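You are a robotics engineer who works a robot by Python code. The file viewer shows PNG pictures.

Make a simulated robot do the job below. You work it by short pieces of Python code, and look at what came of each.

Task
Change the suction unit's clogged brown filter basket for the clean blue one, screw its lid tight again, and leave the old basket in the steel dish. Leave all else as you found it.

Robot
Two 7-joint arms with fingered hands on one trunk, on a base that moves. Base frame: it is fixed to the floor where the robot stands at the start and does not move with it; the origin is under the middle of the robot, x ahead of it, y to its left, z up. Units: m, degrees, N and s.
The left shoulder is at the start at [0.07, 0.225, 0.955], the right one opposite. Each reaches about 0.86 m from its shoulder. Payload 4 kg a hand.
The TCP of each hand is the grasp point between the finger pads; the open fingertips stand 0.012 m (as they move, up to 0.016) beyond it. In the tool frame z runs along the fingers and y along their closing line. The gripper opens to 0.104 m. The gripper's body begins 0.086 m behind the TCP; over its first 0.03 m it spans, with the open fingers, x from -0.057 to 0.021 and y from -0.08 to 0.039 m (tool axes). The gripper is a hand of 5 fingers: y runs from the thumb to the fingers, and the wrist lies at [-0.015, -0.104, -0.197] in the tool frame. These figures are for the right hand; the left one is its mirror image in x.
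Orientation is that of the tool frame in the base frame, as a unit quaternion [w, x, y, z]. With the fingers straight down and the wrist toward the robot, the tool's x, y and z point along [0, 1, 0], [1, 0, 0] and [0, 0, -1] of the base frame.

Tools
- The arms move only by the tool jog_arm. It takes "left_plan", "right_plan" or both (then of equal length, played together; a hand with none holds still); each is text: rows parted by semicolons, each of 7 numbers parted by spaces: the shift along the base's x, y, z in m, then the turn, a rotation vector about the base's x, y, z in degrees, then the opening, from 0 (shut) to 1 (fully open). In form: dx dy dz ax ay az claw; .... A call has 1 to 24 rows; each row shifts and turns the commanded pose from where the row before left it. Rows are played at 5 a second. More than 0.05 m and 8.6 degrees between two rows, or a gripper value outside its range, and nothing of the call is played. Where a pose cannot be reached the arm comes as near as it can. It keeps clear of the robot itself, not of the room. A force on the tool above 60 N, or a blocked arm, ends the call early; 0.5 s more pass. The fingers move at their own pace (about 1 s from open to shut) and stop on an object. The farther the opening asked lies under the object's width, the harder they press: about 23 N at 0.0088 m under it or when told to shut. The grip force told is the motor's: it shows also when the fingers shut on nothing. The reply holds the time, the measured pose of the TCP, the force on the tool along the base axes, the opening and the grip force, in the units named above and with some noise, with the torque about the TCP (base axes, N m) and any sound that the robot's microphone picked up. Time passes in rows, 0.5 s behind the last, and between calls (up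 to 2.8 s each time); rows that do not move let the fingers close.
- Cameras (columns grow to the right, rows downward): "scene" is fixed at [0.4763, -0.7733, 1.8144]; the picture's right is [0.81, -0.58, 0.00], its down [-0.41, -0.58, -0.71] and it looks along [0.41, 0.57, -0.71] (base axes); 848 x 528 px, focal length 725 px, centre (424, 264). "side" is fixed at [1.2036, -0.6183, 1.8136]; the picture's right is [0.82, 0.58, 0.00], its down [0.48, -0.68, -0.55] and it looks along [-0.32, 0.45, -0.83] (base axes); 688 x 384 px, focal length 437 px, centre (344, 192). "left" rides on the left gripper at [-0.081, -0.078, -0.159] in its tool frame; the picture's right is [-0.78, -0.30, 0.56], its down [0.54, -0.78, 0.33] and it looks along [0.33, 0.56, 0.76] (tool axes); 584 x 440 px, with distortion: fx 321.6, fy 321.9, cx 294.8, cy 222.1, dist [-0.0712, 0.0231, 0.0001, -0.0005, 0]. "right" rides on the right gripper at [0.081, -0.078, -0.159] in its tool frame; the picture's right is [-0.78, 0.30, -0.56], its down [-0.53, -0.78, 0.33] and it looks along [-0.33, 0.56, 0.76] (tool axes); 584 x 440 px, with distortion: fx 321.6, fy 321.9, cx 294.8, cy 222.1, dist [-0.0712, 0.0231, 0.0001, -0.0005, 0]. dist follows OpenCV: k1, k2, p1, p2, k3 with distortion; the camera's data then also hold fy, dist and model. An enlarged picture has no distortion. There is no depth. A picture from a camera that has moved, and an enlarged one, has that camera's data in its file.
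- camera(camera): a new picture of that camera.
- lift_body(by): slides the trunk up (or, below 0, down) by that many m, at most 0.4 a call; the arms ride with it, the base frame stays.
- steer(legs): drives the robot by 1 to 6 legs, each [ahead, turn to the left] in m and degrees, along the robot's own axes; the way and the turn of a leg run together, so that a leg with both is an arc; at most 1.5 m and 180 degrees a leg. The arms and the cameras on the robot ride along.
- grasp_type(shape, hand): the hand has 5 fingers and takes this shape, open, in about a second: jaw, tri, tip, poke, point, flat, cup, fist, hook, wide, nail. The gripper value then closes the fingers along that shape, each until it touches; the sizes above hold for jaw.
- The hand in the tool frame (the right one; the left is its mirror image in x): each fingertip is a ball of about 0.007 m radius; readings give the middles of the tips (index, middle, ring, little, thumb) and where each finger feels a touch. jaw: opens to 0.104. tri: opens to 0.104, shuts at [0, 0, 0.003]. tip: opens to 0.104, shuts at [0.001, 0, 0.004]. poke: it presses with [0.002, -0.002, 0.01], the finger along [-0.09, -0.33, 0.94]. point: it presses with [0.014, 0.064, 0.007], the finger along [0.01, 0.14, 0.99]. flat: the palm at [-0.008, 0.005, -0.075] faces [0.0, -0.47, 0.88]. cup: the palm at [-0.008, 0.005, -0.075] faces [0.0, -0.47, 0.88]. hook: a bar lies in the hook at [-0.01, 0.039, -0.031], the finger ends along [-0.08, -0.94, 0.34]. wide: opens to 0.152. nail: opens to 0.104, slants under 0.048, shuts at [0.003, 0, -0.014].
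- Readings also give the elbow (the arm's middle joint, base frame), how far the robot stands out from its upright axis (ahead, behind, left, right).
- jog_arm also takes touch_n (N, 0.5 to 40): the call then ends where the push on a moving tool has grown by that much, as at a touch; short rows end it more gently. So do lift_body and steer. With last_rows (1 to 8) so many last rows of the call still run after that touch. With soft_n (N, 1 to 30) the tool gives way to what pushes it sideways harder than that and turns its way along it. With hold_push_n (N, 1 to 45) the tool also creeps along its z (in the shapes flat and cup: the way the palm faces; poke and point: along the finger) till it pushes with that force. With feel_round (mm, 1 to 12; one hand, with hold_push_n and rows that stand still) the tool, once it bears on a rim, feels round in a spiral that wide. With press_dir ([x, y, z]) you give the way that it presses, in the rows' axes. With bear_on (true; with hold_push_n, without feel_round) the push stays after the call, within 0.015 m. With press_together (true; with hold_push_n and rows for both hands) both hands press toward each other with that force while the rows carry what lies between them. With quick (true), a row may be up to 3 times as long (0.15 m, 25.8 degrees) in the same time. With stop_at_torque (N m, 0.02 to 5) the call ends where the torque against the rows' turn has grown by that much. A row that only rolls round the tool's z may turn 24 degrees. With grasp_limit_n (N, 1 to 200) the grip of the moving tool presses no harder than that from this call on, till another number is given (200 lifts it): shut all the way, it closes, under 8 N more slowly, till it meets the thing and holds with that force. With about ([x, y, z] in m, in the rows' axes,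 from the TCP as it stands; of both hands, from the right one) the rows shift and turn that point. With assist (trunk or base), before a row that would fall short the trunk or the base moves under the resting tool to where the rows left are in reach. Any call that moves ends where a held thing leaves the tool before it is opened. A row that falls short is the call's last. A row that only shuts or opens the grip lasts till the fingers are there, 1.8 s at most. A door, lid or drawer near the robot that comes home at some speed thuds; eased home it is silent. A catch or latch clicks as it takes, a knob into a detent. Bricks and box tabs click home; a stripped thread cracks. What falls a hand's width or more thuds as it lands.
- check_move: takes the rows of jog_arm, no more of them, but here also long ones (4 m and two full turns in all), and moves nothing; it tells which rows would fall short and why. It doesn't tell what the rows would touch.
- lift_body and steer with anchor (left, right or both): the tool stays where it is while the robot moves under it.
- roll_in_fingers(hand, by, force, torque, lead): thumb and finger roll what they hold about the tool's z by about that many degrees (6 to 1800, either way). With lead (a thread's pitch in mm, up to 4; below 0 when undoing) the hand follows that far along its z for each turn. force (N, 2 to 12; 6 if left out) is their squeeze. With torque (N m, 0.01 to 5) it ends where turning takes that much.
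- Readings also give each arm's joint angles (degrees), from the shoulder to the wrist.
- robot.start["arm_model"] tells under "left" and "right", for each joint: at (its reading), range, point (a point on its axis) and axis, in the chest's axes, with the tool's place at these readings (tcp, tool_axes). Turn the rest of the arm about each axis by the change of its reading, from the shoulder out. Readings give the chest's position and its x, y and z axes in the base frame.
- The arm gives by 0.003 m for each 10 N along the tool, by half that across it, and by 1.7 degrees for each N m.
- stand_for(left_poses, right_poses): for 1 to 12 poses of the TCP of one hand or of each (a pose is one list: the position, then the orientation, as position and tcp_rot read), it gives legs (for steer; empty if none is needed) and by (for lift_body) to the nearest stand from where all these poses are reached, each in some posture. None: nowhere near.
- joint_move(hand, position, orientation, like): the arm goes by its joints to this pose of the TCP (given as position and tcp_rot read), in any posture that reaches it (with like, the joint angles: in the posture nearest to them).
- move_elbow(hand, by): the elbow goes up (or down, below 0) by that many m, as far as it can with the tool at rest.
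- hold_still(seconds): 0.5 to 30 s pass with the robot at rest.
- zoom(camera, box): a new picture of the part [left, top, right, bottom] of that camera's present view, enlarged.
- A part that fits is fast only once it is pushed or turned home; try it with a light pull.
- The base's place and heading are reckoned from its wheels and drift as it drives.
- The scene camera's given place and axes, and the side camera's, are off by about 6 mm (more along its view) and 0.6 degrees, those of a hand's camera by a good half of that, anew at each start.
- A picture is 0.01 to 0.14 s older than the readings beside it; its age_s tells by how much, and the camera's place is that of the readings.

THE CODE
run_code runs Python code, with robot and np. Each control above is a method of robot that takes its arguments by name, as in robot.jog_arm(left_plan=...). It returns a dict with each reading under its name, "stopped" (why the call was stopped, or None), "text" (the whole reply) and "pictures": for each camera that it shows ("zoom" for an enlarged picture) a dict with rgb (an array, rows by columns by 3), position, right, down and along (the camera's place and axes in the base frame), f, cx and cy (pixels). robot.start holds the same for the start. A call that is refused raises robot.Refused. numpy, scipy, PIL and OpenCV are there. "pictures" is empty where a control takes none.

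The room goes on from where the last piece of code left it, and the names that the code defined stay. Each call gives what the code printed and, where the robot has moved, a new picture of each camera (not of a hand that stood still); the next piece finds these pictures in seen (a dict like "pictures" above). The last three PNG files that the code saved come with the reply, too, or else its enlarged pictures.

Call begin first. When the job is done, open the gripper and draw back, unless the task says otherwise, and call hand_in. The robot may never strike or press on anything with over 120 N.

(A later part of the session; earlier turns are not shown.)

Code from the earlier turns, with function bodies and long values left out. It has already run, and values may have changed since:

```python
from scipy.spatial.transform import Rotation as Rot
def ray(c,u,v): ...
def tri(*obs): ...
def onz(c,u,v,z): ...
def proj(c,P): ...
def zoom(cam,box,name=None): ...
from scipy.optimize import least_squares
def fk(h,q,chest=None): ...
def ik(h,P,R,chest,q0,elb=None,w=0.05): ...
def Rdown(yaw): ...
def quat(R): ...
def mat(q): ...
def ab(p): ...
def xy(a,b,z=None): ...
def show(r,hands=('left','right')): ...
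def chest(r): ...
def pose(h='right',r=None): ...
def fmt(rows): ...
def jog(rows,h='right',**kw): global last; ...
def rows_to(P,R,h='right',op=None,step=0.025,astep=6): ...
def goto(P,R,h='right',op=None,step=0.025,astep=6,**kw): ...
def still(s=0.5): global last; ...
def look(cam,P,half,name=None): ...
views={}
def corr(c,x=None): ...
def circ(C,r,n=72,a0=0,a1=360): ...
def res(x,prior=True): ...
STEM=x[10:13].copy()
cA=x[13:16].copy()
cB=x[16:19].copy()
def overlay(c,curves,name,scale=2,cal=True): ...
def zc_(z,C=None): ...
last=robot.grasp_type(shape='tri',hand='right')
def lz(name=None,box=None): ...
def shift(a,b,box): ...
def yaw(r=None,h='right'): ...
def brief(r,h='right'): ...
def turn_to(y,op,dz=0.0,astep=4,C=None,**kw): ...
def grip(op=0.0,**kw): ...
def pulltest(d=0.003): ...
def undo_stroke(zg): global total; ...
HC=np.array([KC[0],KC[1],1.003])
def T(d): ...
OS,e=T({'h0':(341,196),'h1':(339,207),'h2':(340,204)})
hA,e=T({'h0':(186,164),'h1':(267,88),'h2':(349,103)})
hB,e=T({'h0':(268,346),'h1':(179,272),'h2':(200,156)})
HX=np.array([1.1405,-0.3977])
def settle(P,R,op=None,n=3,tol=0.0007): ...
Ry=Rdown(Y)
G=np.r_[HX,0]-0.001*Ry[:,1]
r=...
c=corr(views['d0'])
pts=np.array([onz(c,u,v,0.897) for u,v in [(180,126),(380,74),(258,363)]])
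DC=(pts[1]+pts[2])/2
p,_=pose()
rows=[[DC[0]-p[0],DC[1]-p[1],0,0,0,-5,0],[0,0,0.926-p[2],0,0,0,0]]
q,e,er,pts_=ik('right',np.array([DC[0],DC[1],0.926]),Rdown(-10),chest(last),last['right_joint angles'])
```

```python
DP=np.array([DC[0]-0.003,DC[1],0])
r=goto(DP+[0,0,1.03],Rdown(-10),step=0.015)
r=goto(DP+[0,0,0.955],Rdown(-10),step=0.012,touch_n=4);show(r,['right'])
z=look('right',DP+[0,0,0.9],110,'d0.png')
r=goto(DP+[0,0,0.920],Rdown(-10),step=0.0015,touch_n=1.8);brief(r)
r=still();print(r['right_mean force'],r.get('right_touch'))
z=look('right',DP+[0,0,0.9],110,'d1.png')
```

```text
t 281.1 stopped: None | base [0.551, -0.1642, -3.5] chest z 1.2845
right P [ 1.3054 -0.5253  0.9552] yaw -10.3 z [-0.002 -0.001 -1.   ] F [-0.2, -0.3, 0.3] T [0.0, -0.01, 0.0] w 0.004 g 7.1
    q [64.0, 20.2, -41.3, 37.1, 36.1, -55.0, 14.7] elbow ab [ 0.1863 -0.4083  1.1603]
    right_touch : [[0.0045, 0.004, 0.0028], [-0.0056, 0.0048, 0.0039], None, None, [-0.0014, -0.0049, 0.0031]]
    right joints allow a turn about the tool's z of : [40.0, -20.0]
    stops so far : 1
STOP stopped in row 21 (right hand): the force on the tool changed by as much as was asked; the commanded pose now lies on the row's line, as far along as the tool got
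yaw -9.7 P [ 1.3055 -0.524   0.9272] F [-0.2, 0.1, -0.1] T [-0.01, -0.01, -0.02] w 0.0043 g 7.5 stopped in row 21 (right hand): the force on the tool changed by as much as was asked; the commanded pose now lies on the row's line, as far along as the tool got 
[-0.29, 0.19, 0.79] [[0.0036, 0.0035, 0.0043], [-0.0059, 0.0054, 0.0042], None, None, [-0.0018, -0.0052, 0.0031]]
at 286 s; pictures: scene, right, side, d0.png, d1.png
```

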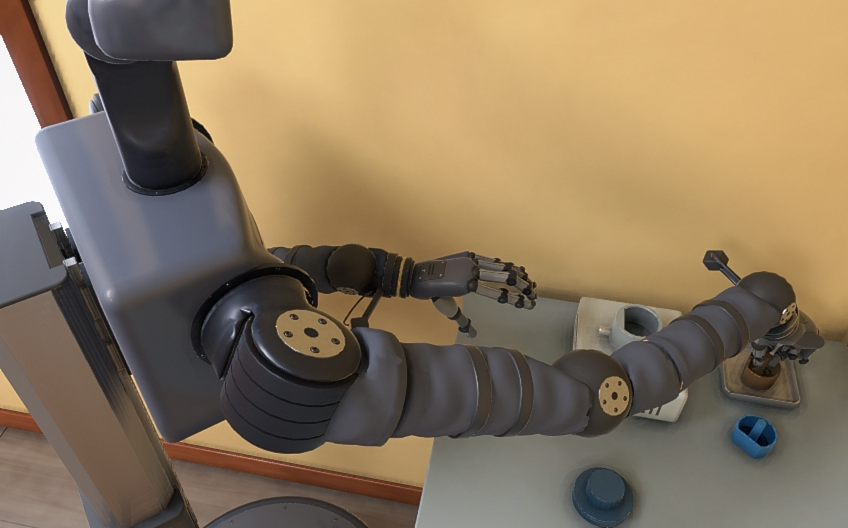

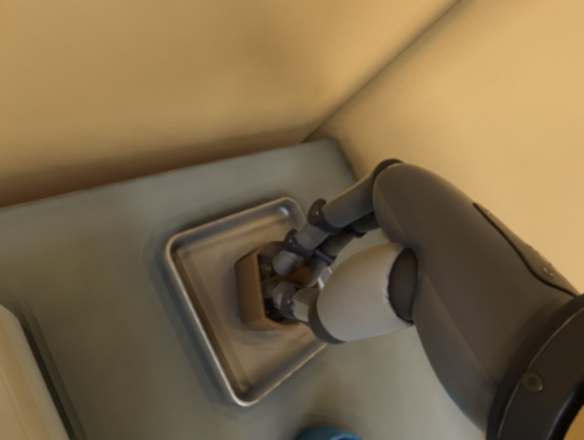

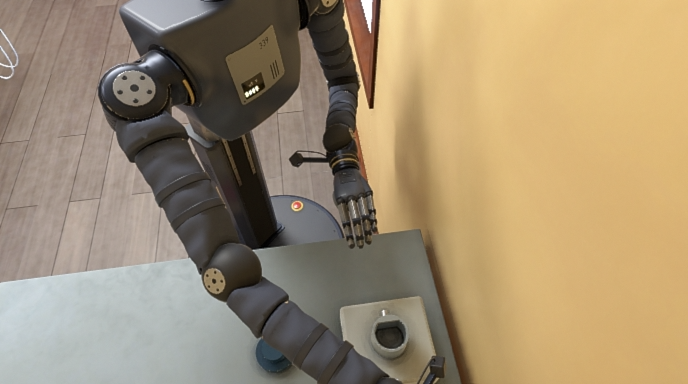

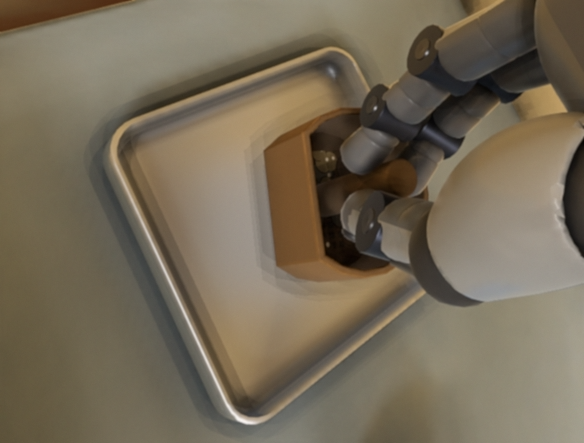

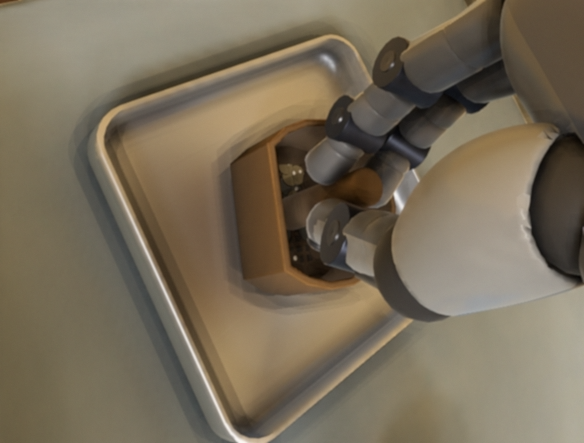

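```python
r=jog([[0,0,0,0,0,0,0.12],[0,0,0,0,0,0,0.22],[0,0,0,0,0,0,0.28],[0,0,0,0,0,0,0.28]]);brief(r)
r=jog([[0,0,0.006,0,0,0,0.28]]*5)
r=goto(DP+[0,0,1.06],Rdown(-10),step=0.02)
z=look('right',DP+[0,0,0.9],80,'d1.png')
r=goto([1.20,-0.45,1.08],Rdown(0),step=0.02);still()
views['e0']=look('right',HC,75,'e0.png')
r=goto([HX[0]+0.01,HX[1],1.06],Rdown(0),step=0.02);still()
views['e1']=look('right',HC,70,'e1.png')
```

```text
yaw -9.7 P [ 1.3056 -0.524   0.9268] F [0.2, 0.1, 0.8] T [0.03, -0.02, 0.01] w 0.0287 g 0.3
at 295 s; pictures: scene, right, side, d1.png, e0.png, e1.png
```

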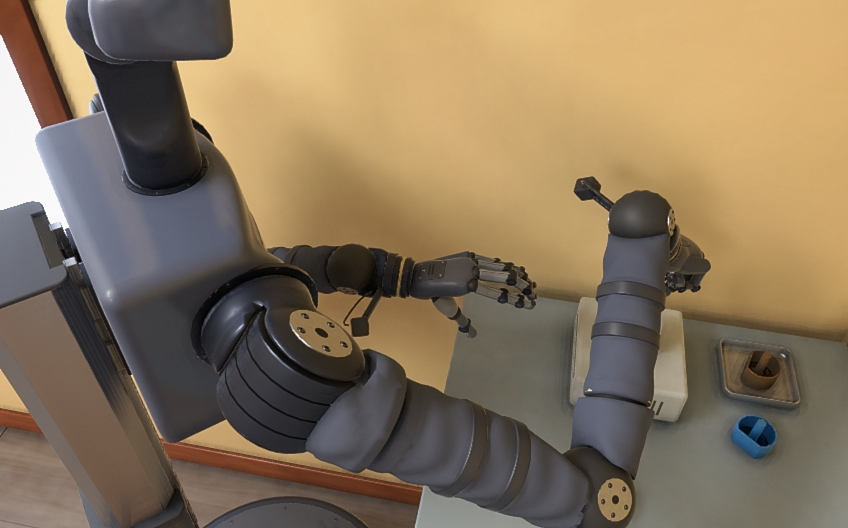

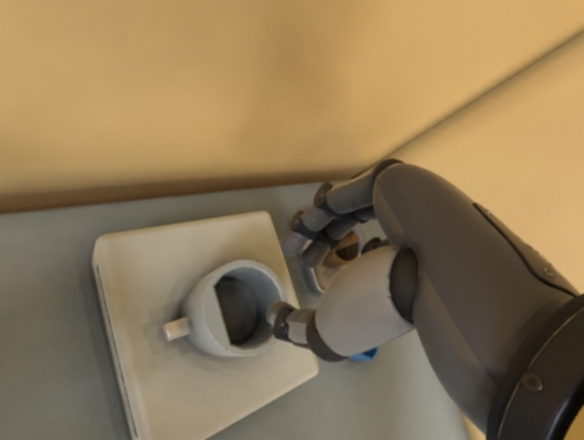

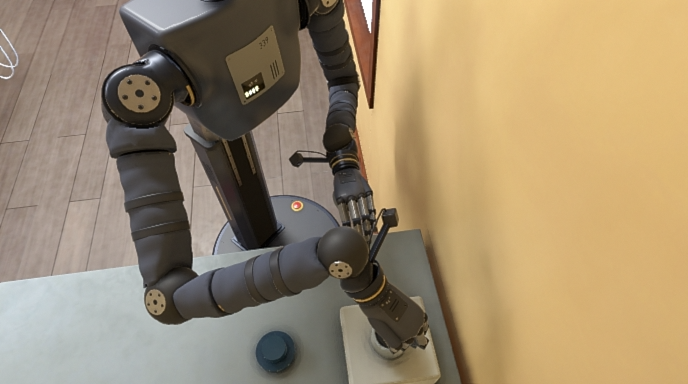

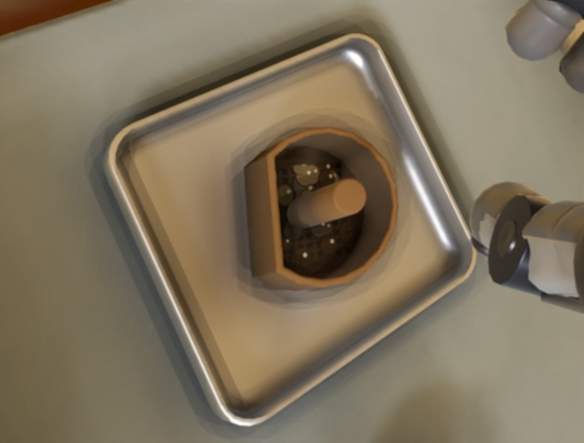

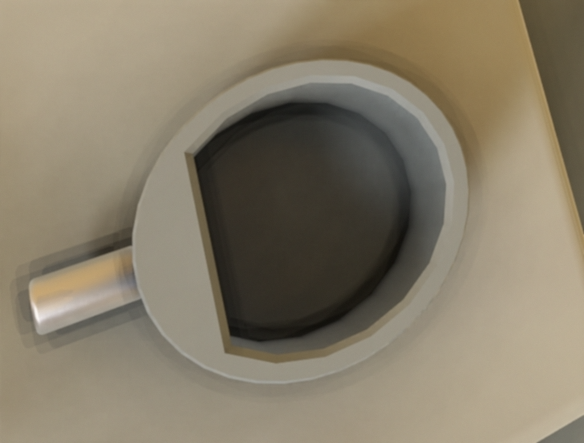

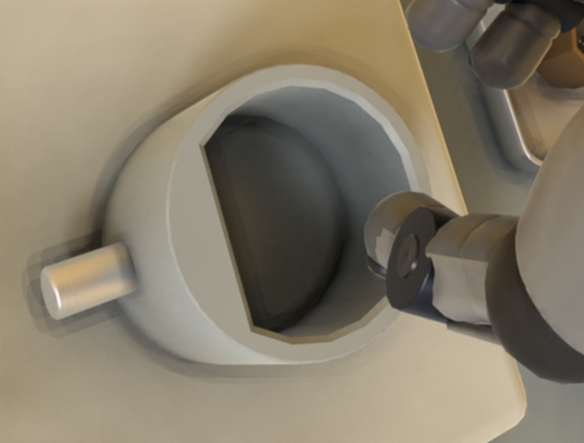

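```python
YB=44;Rb=Rdown(YB);GB=np.r_[STEM[:2],0]-0.0003*Rb[:,1]
print(ik('right',GB+[0,0,0.925],Rb,chest(last),last['right_joint angles'])[:3])
r=goto([1.19,-0.58,1.06],Rdown(30),step=0.02)
r=goto(GB+[0,0,0.96],Rb,step=0.015);r=settle(GB+[0,0,0.945],Rb);still();show(last,['right'])
views['b4']=look('right',STEM-[0,0,0.02],75,'b4.png')
cur=[circ(STEM,0.006),circ(zc_(cA[2],STEM),0.0275),np.linspace(cA,cB,20)]
overlay(views['b4'],cur,'o1.png')
```

```text
(array([ 56.6976,  30.2356, -20.6426,  34.0873,  67.3346, -73.1766, -67.3215]), np.float64(9.547707554246768e-08), np.float64(2.9964975502313326e-05))
t 301.6 stopped: None | base [0.551, -0.1642, -3.5] chest z 1.2843
right P [ 1.2023 -0.5962  0.944 ] yaw 43.7 z [ 0.006 -0.001 -1.   ] F [-0.3, -0.2, -0.4] T [-0.01, -0.01, -0.04] w 0.0289 g 0.1
    q [57.2, 34.6, -29.8, 39.6, 75.6, -72.0, -62.5] elbow ab [ 0.2096 -0.4976  1.1495]
    left_mean force : [-0.02, 0.47, 0.0]
    right_mean force : [0.56, 0.37, -0.05]
    stops so far : 1
at 302 s; pictures: scene, right, side, b4.png, o1.png
```

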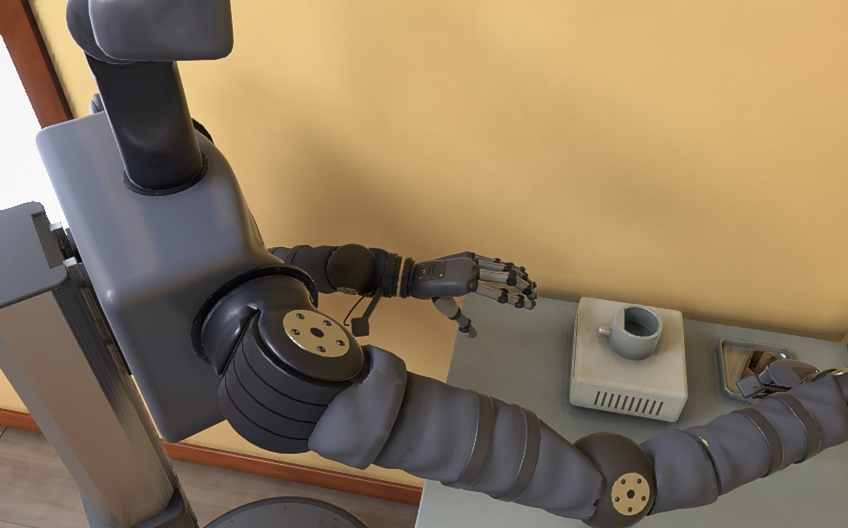

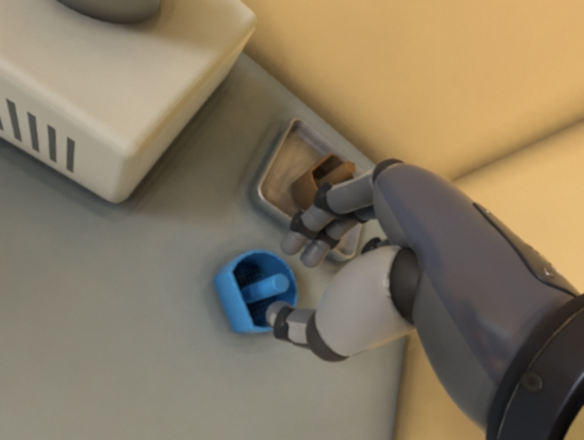

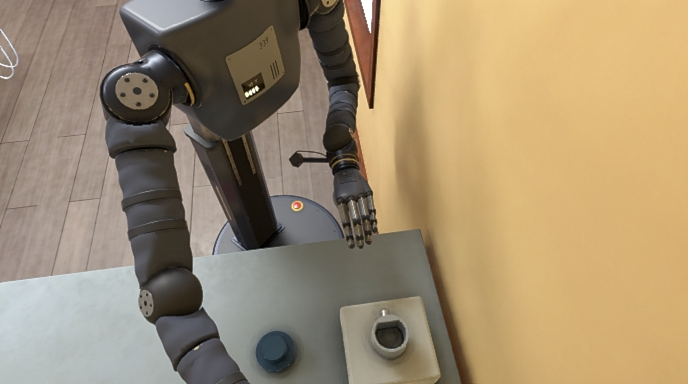

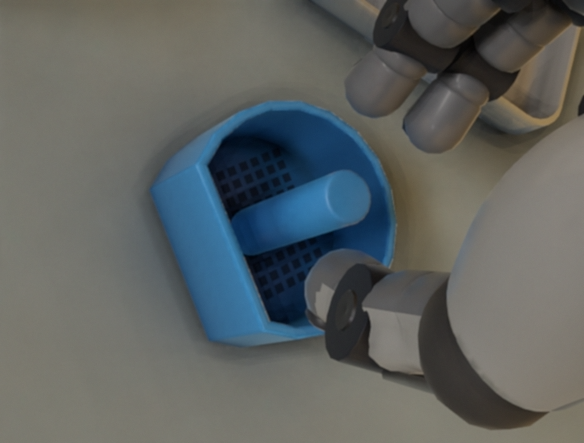

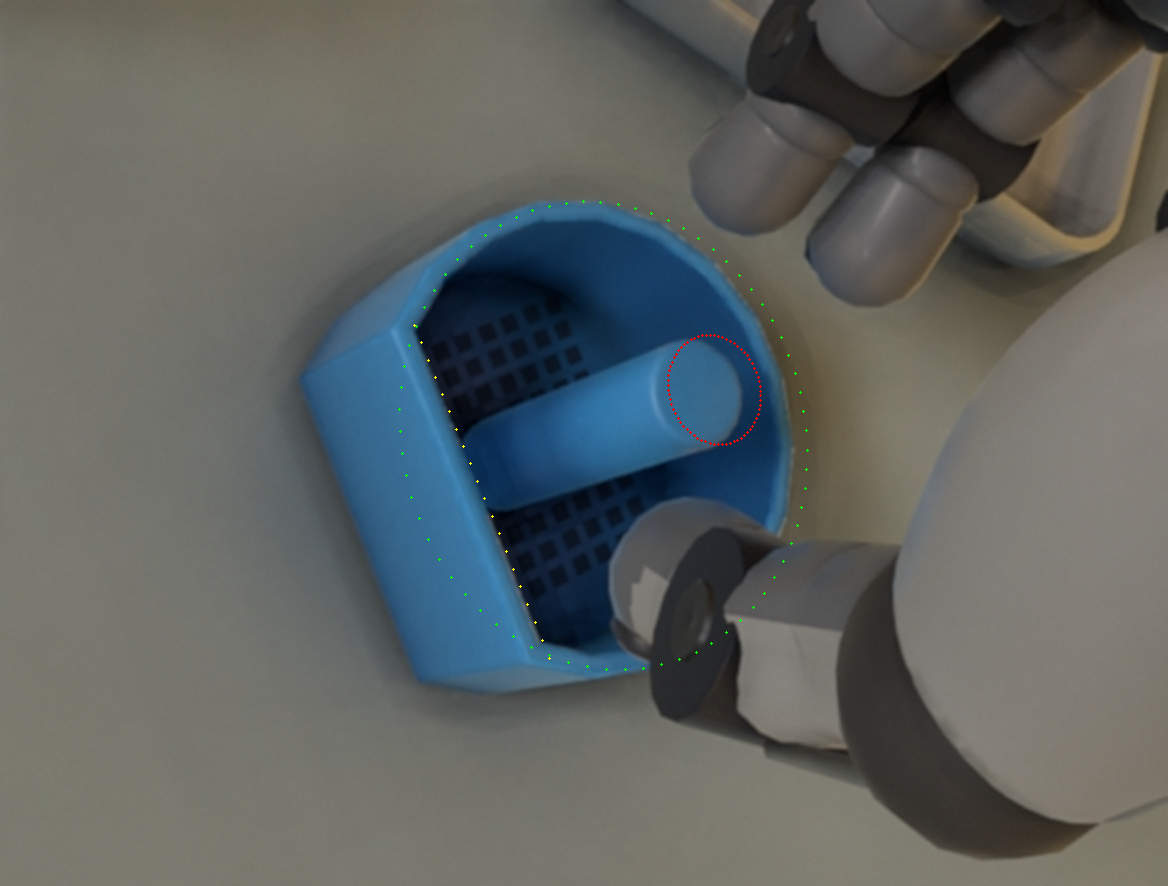

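```python
c0=views['b4']
def box_of(c,cam='right'):
    return None
for i in range(4):
    still()
    c=robot.camera(camera='right')['pictures']['right'];c['tcp']=pose()
    print(pose()[0],pose()[1][:,2],c['position'],c['along'],proj(corr(c),STEM))
z=look('right',STEM-[0,0,0.02],75,'b5.png');views['b5']=z
print(onz(corr(c0),348,197,STEM[2]),STEM)
```

```text
[ 1.2024 -0.5963  0.9441] [ 0.0063 -0.0005 -1.    ] [ 1.0876 -0.5904  1.1026] [ 0.6378  0.1429 -0.7567] [[284.0917 281.9999]]
[ 1.2024 -0.5963  0.9441] [ 0.0063 -0.0005 -1.    ] [ 1.0876 -0.5904  1.1026] [ 0.6378  0.1429 -0.7567] [[284.0917 281.9999]]
[ 1.2024 -0.5962  0.944 ] [ 0.0063 -0.0005 -1.    ] [ 1.0876 -0.5903  1.1025] [ 0.6378  0.1429 -0.7568] [[284.2527 282.1132]]
[ 1.2024 -0.5962  0.944 ] [ 0.0063 -0.0005 -1.    ] [ 1.0876 -0.5903  1.1025] [ 0.6378  0.1429 -0.7568] [[284.2795 282.1132]]
[ 1.1996 -0.5945  0.9293] [ 1.2021 -0.5946  0.9293]
at 304 s; pictures: scene, side, b5.png
```

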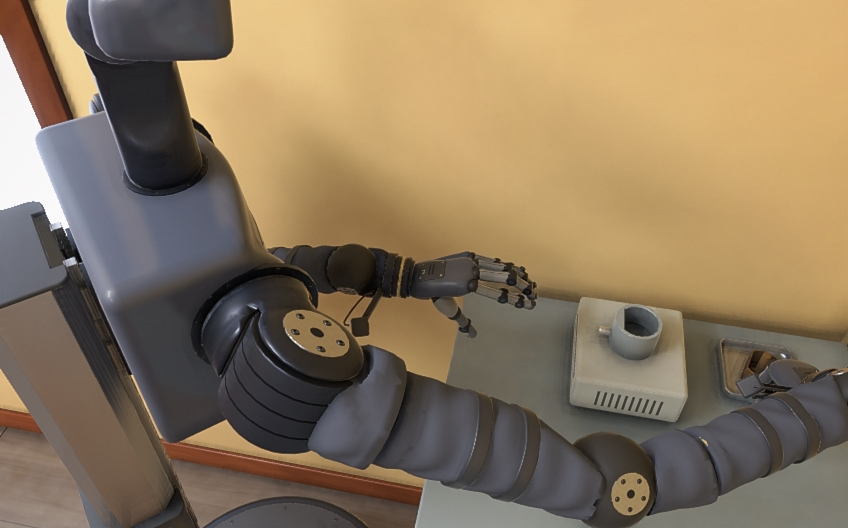

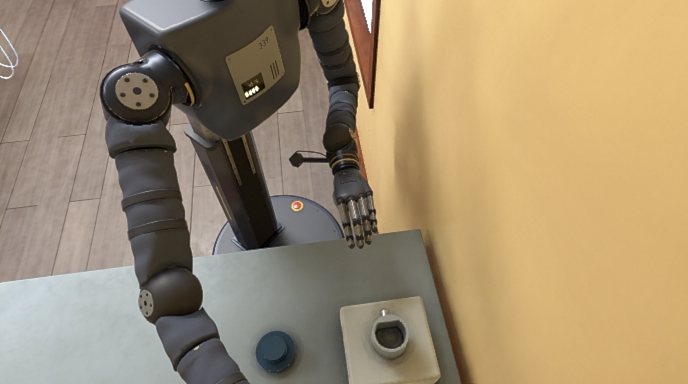

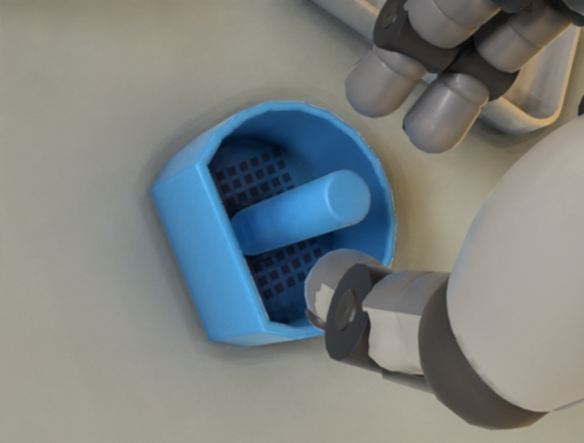

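```python
def intool(c,u,v,zt):
    o,d=ray(corr(c),u,v);p,R=c['tcp'];o=R.T@(o-p);d=R.T@d;return o+d*(zt-o[2])/d[2]
print('old stem in tool',intool(views['old_out'],391,181,-0.0037))
print('old flat corners',intool(views['old_out'],261,120,0.018),intool(views['old_out'],281,306,0.018))
GB=np.array([1.2005,-0.5947,0])
r=jog([[0,0,0,0,0,0,0.24]]*2)
r=goto(GB+[0,0,0.933],Rb,step=0.003,touch_n=2);r=settle(GB+[0,0,0.9245],Rb,n=2);still();brief(last);print(last.get('right_touch'))
views['b6']=look('right',STEM-[0,0,0.015],70,'b6.png')
```

```text
old stem in tool [-0.0007  0.0008 -0.0037]
old flat corners [0.0249 0.0085 0.018 ] [ 0.004  -0.0275  0.018 ]
yaw 44.0 P [ 1.201  -0.595   0.9247] F [-0.3, 0.9, 0.8] T [0.03, 0.01, -0.02] w 0.0262 g 0.0  
None
at 307 s; pictures: scene, right, side, b6.png
```

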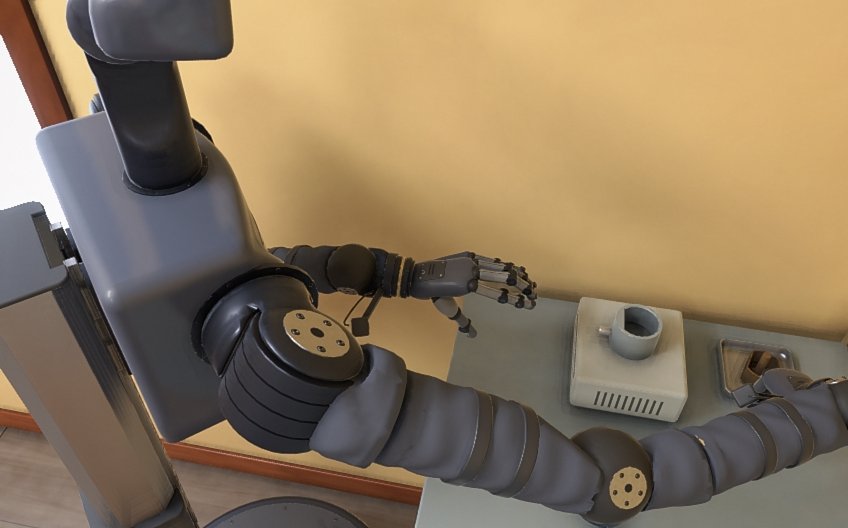

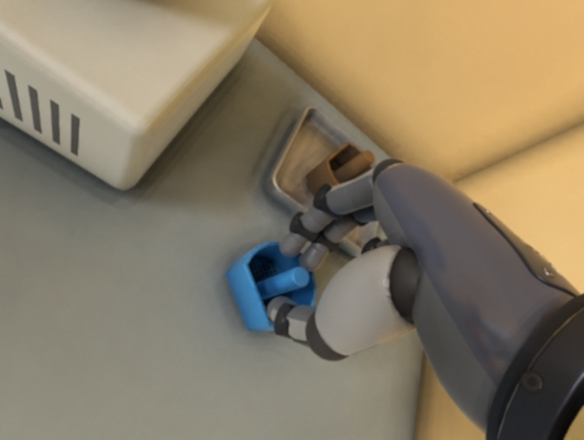

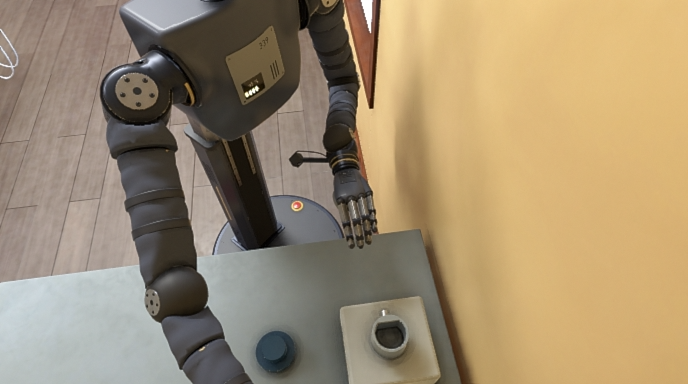

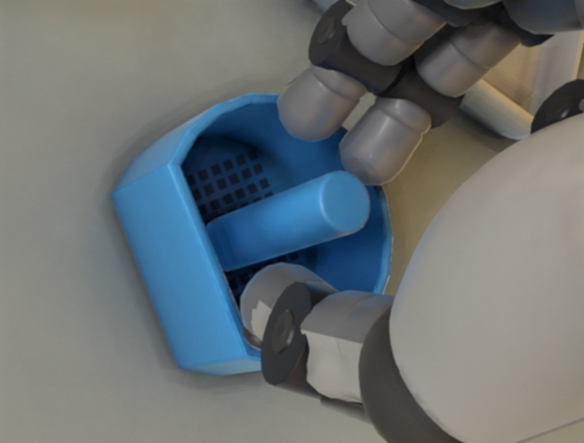

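```python
print('blue stem in tool',intool(views['b6'],346,203,-0.0045))
r=jog([[0,0,0,0,0,0,0.15]]*2)
r=grip(grasp_limit_n=12);brief(r);print(r['right_fingertips'],r.get('right_touch'))
BLUE_GRASP=pose()
r=jog([[0,0,0.004,0,0,0,0]]*8,touch_n=5);brief(r)
r=still();print(r['right_mean force'],r.get('right_touch'))
views['b7']=look('right',pose()[0]-[0,0,0.018],70,'b7.png')
```

```text
blue stem in tool [ 0.0005 -0.0015 -0.0045]
yaw 44.0 P [ 1.201  -0.595   0.9247] F [0.0, -1.1, 0.1] T [0.04, -0.03, -0.01] w 0.0022 g 7.8  
[[0.0091, 0.0089, 0.004], [-0.0089, 0.0091, 0.0037], [-0.0243, -0.0054, -0.0634], [-0.0362, -0.0085, -0.0689], [-0.0001, -0.0095, 0.0034]] [[0.0054, 0.0059, 0.0046], [-0.005, 0.0047, 0.0046], None, None, [0.0001, -0.0033, 0.0033]]
yaw 44.0 P [ 1.2004 -0.5958  0.9581] F [0.4, -0.2, -0.3] T [0.02, -0.02, -0.03] w 0.0019 g 8.5  
[0.12, 0.09, -0.44] [[0.0055, 0.0058, 0.0042], [-0.0051, 0.0052, 0.0033], None, None, [-0.0003, -0.003, 0.0031]]
at 313 s; pictures: scene, right, side, b7.png
```

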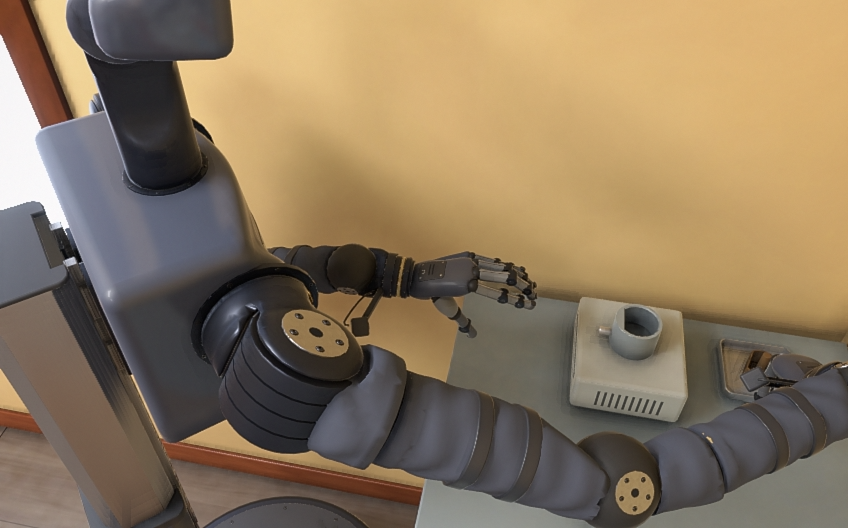

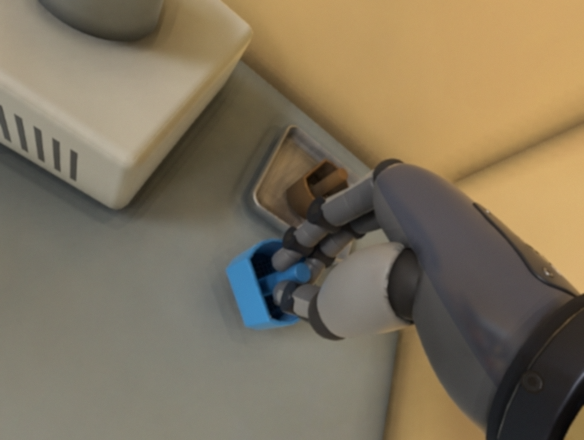

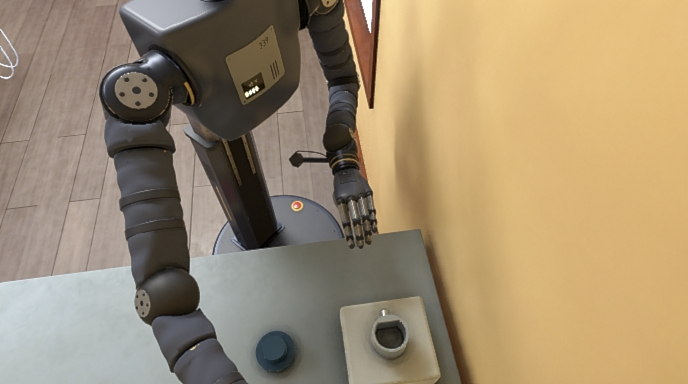

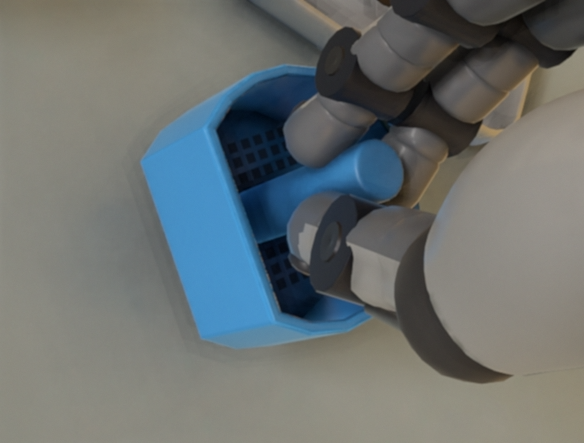

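```python
BM=np.array([[0,0,0.050],[0.0193,-0.0198,0.0282],[0.0193,0.0198,0.0282],[0.0193,-0.0198,0.001],[0.0193,0.0198,0.001]])
def fitb(c,uv,p0,yaw0,idx=None,tiltsig=5):
    M=BM if idx is None else BM[idx];cc=corr(c)
    def f(x):
        R=Rot.from_rotvec([x[3],x[4],0]).as_matrix()@Rot.from_euler('z',x[5]).as_matrix()
        return np.r_[(proj(cc,M@R.T+x[:3])-np.array(uv)).ravel(),x[3:5]/np.radians(tiltsig),(x[2]-p0[2])/0.001]
    s=least_squares(f,np.r_[p0,0,0,np.radians(yaw0)],x_scale=0.001);x=s.x
    R=Rot.from_rotvec([x[3],x[4],0]).as_matrix()@Rot.from_euler('z',x[5]).as_matrix()
    print('fit bottom',x[:3],'tilt',np.degrees(x[3:5]),'yaw',np.degrees(x[5]),'res',s.fun.round(1))
    return x[:3],R
fitb(views['b4'],[(348,197),(199,163),(265,334),(152,189),(209,340)],[1.2,-0.595,0.879],182)
p,Rt=views['b7']['tcp']
pb,Rbk=fitb(views['b7'],[(379,170),(207,127),(273,323),(142,163),(201,338)],p-[0,0,0.0455],182)
print('in tool',Rt.T@(pb-p),(Rt.T@Rbk).T)
r=goto([GB[0],GB[1],1.075],Rdown(30),step=0.015)
r=goto([HX[0],HX[1],1.075],Rdown(-5.5),step=0.015);r=settle(np.r_[HX,1.060],Rdown(-5.5));still();show(last,['right'])
views['i0']=look('right',pose()[0]-[0,0,0.04],75,'i0.png');a=lz('l1.png',[245,170,385,280])
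```

```text
fit bottom [ 1.1992 -0.5943  0.8788] tilt [0.5057 1.0941] yaw 182.1362174556109 res [ 1.2  0.8 -0.7  0.8 -1.2 -2.1 -0.5 -0.9  1.1  1.4  0.1  0.2 -0.2]
fit bottom [ 1.2001 -0.5937  0.9108] tilt [-0.1733  4.677 ] yaw 178.99322211132537 res [ 0.1  0.4 -1.  -0.1  0.5 -0.4  0.1 -1.9  0.4  1.8 -0.   0.9 -1.6]
in tool [0.0017 0.0015 0.0471] [[ 0.705  -0.7048 -0.0789]
 [-0.7072 -0.707  -0.0033]
 [-0.0534  0.0581 -0.9969]]
t 320.2 stopped: None | base [0.551, -0.1642, -3.5] chest z 1.283
right P [ 1.1399 -0.3961  1.0599] yaw -5.8 z [-0.004 -0.004 -1.   ] F [0.4, -0.5, -1.3] T [0.0, -0.01, -0.01] w 0.0018 g 8.3
    q [52.0, 34.1, -42.0, 103.3, 34.2, -92.3, 43.5] elbow ab [ 0.199  -0.5004  1.119 ]
    left_mean force : [0.24, -0.22, 0.1]
    right_mean force : [0.07, -0.2, -0.03]
    right_touch : [[0.0051, 0.0058, 0.0042], [-0.0052, 0.0055, 0.0038], None, None, [0.0, -0.0033, 0.0034]]
    stops so far : 1
at 320 s; pictures: scene, right, side, i0.png, l1.png
```

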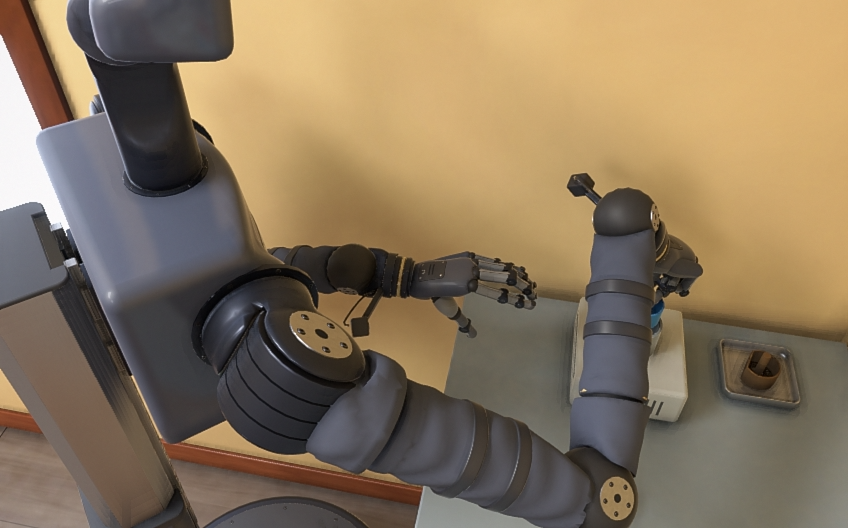

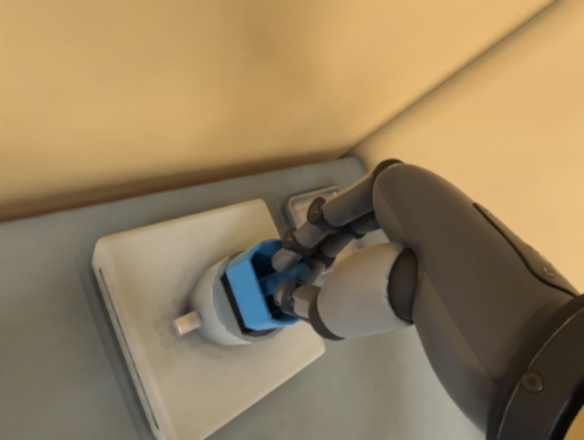

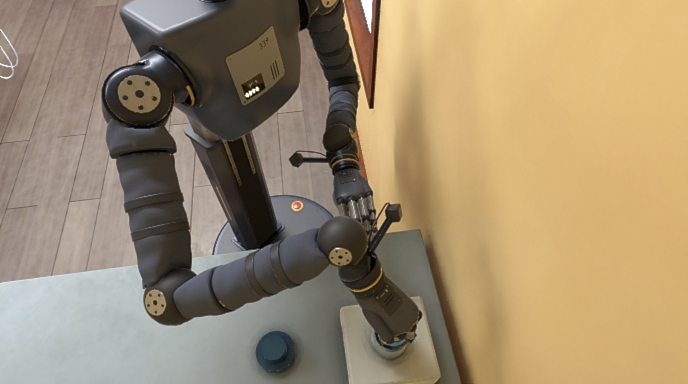

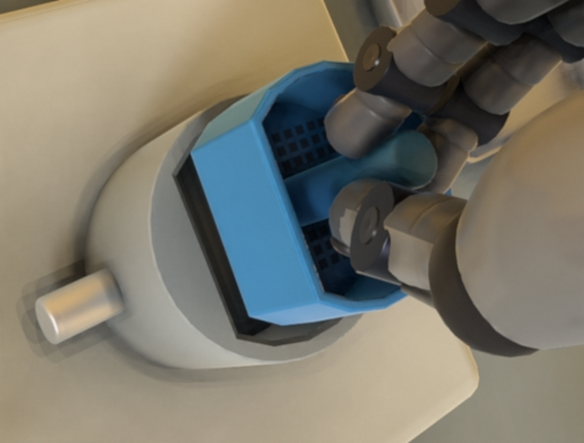

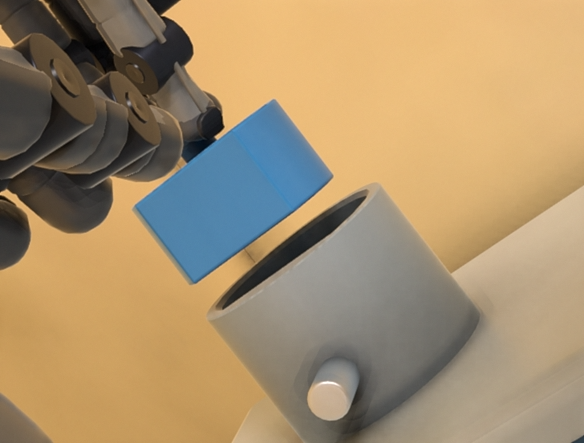

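```python
c=views['i0'];p,Rt=c['tcp']
pb,Rbk=fitb(c,[(412,161),(252,121),(319,314),(191,154),(248,316)],p-[0,0,0.046],132)
print('in tool',Rt.T@(pb-p))
A_=onz(corr(c),173,176,1.002);B_=onz(corr(c),236,337,1.002);d=B_-A_
print(A_,B_,hA,hB,np.degrees(np.arctan2(d[1],d[0]))+270)
def bcurves(pb,Rbk):
    out=[]
    a=np.degrees(np.arctan2(0.0198,0.0193))
    for z in (0.0,0.0282):
        out.append(np.vstack([circ([0,0,z],0.0276,60,a,360-a),np.linspace([0.0193,-0.0198,z],[0.0193,0.0198,z],20)])@Rbk.T+pb)
    out.append(circ([0,0,0.05],0.006,24)@Rbk.T+pb)
    return out
overlay(c,bcurves(pb,Rbk)+[circ(np.r_[HX,1.002],0.034)],'o1.png')
# left camera: offset from the housing's outline
a['tcp']=None
overlay(a,bcurves(pb,Rbk)+[circ(np.r_[HX,1.002],0.034),circ(np.r_[HX,0.956],0.034)],'o2.png',cal=False)
```

```text
fit bottom [ 1.1397 -0.3919  1.0148] tilt [3.426  1.6149] yaw 131.2323231866198 res [ 2.9  2.7 -2.1  2.5 -2.  -6.5 -0.7 -1.8  1.8  3.4  0.7  0.3  0.9]
in tool [ 0.0044 -0.0005  0.0451]
[ 1.1403 -0.3671  1.002 ] [ 1.1104 -0.3948  1.002 ] [ 1.1413 -0.3675  1.0023] [ 1.1106 -0.396   1.0015] 132.82456658314698
at 320 s; pictures: o1.png, o2.png
```

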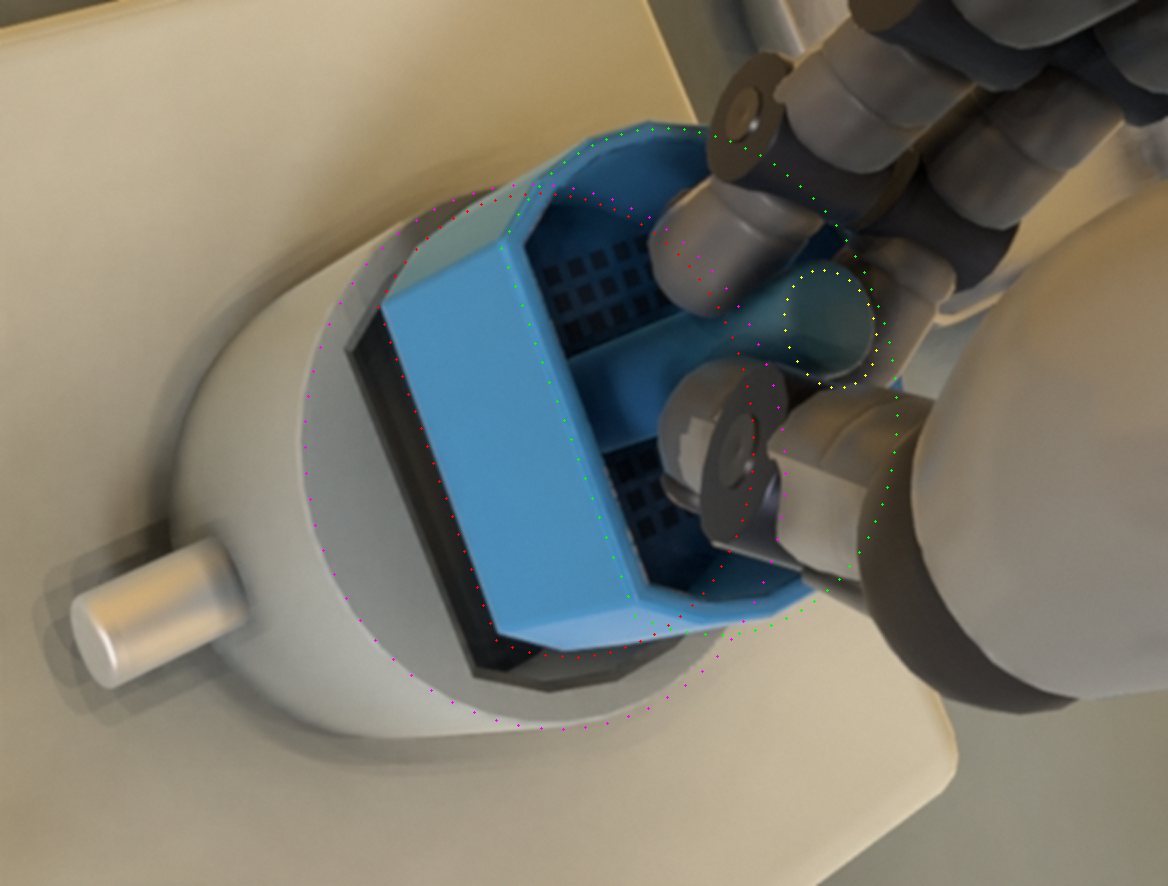

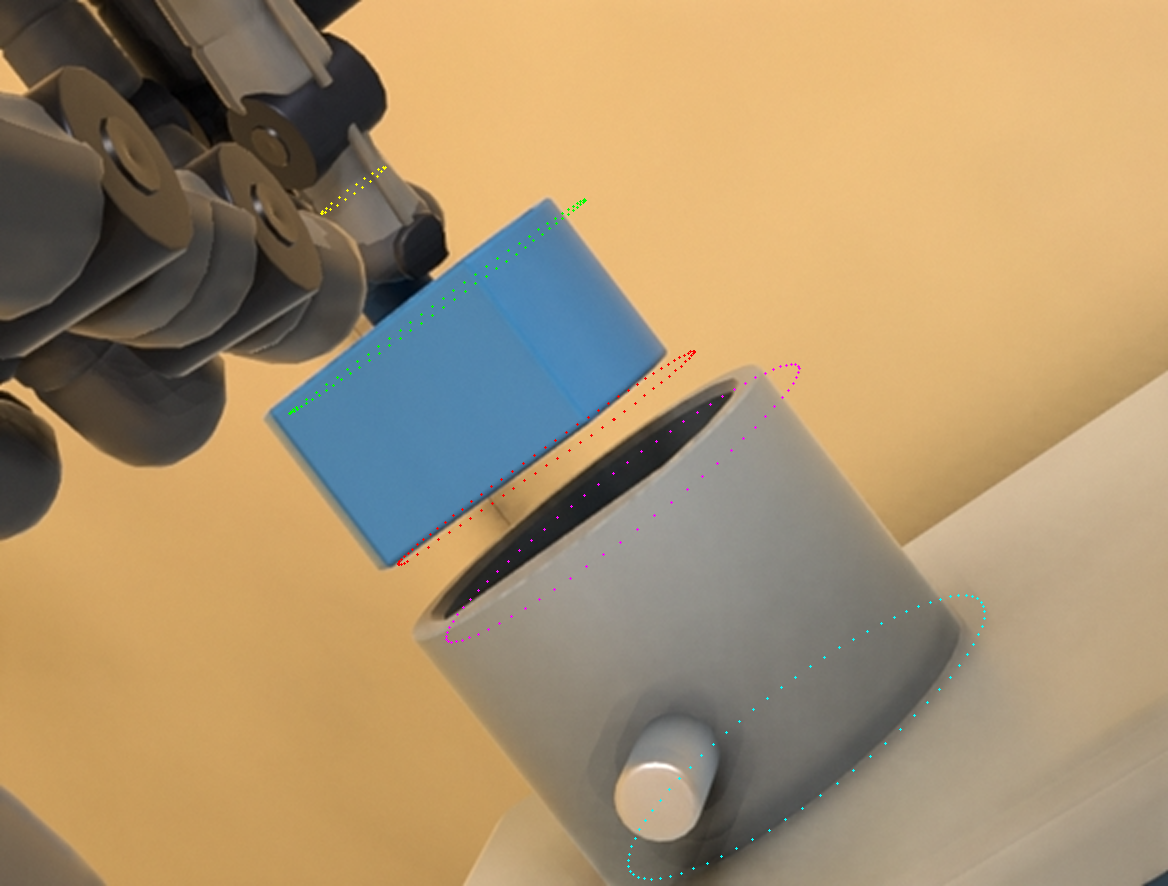

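```python
p,Rt=pose()
bot=np.array([1.1402,-0.3925,1.0132]);bt=Rt.T@(bot-p)
dR=Rot.from_euler('z',1.6,degrees=True).as_matrix()@Rot.from_rotvec(np.radians([-2.9,-1.6,0])).as_matrix()
RI=dR@Rt
HXc=np.array([1.1399,-0.3969])
def tcp_for(zb,xy_=None): return np.r_[HXc if xy_ is None else xy_,zb]-RI@bt
print(bt,tcp_for(1.006))
r=goto(tcp_for(1.0065),RI,step=0.002,astep=1,touch_n=2);r=settle(tcp_for(1.0065),RI,n=2);still();show(last,['right'])
views['i1']=look('right',pose()[0]-[0,0,0.04],70,'i0.png');a=lz('l1.png',[260,185,370,270])
```

```text
[0.0038 0.0001 0.0467] [ 1.1383 -0.3982  1.0528]
t 322.8 stopped: None | base [0.551, -0.1642, -3.5] chest z 1.283
right P [ 1.1385 -0.3983  1.0539] yaw -4.3 z [ 0.022 -0.053 -0.998] F [-0.1, 0.5, 0.1] T [-0.01, -0.01, 0.0] w 0.0018 g 8.8
    q [51.4, 34.8, -43.5, 104.8, 32.0, -91.2, 42.4] elbow ab [ 0.1951 -0.5045  1.1212]
    left_mean force : [0.17, 0.17, -0.51]
    right_mean force : [0.23, -0.1, -0.11]
    right_touch : [[0.0054, 0.0057, 0.0043], [-0.0053, 0.0051, 0.004], None, None, [0.0001, -0.0031, 0.0028]]
    stops so far : 1
at 323 s; pictures: scene, right, side, i0.png, l1.png
```

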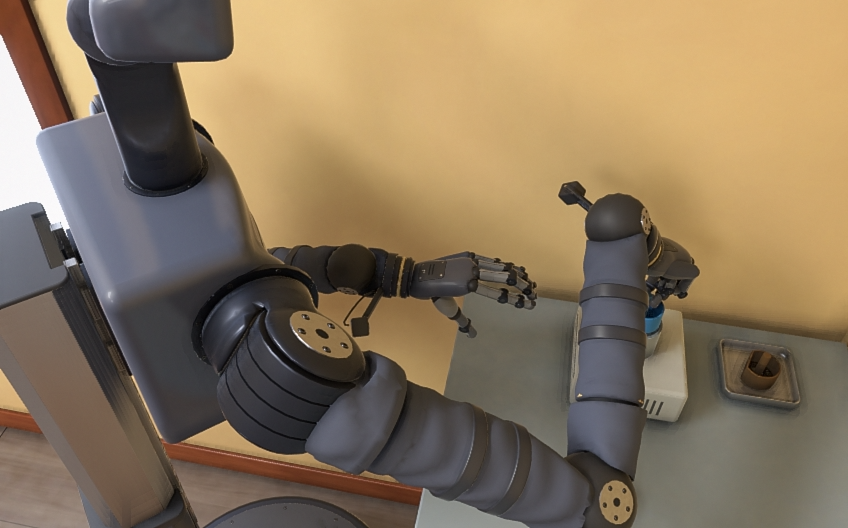

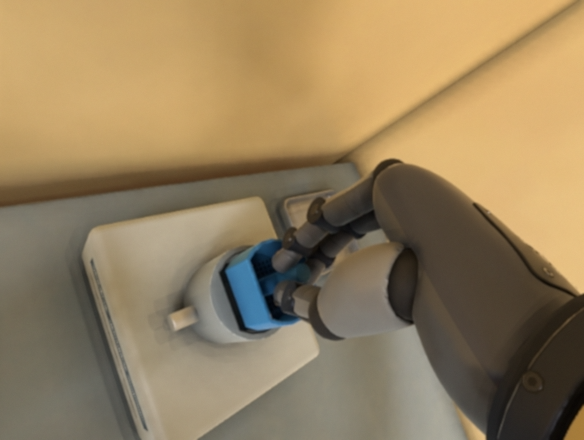

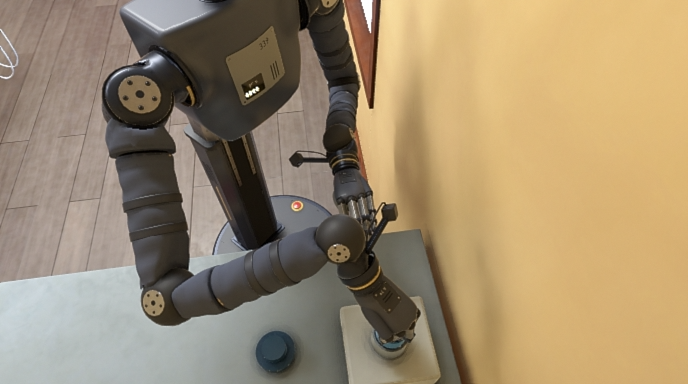

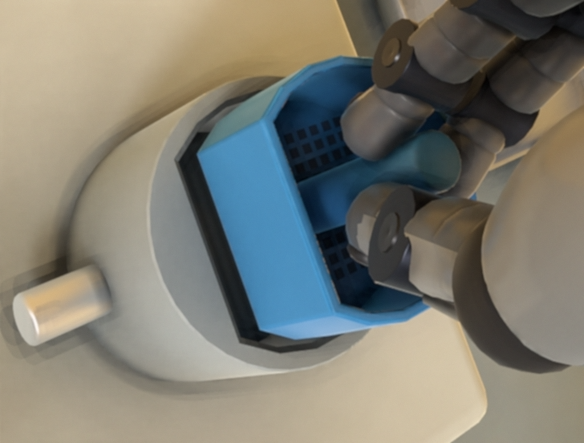

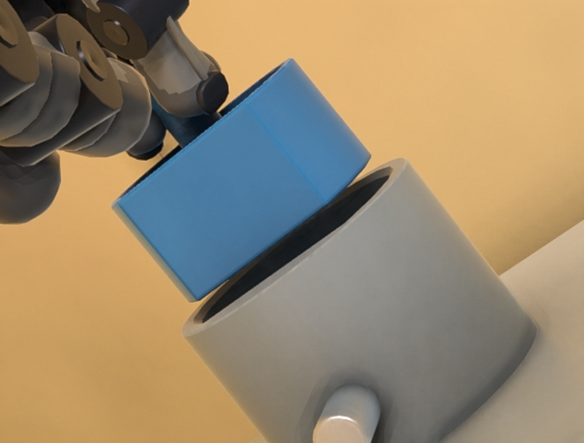

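```python
r=jog([[0,0,-0.001,0,0,0,0]]*14,touch_n=2);brief(r)
r=still();print(r['right_mean force'],r.get('right_touch'))
z=look('right',pose()[0]-[0,0,0.035],70,'i0.png');a=lz('l1.png',[260,185,370,270])
```

```text
yaw -4.2 P [ 1.1391 -0.3967  1.039 ] F [0.2, 0.4, 0.2] T [0.01, 0.0, 0.0] w 0.0018 g 8.4  
[-0.34, -0.04, -0.14] [[0.0052, 0.006, 0.0042], [-0.0045, 0.0051, 0.0033], None, None, [0.0001, -0.003, 0.0035]]
at 327 s; pictures: scene, right, side, i0.png, l1.png
```

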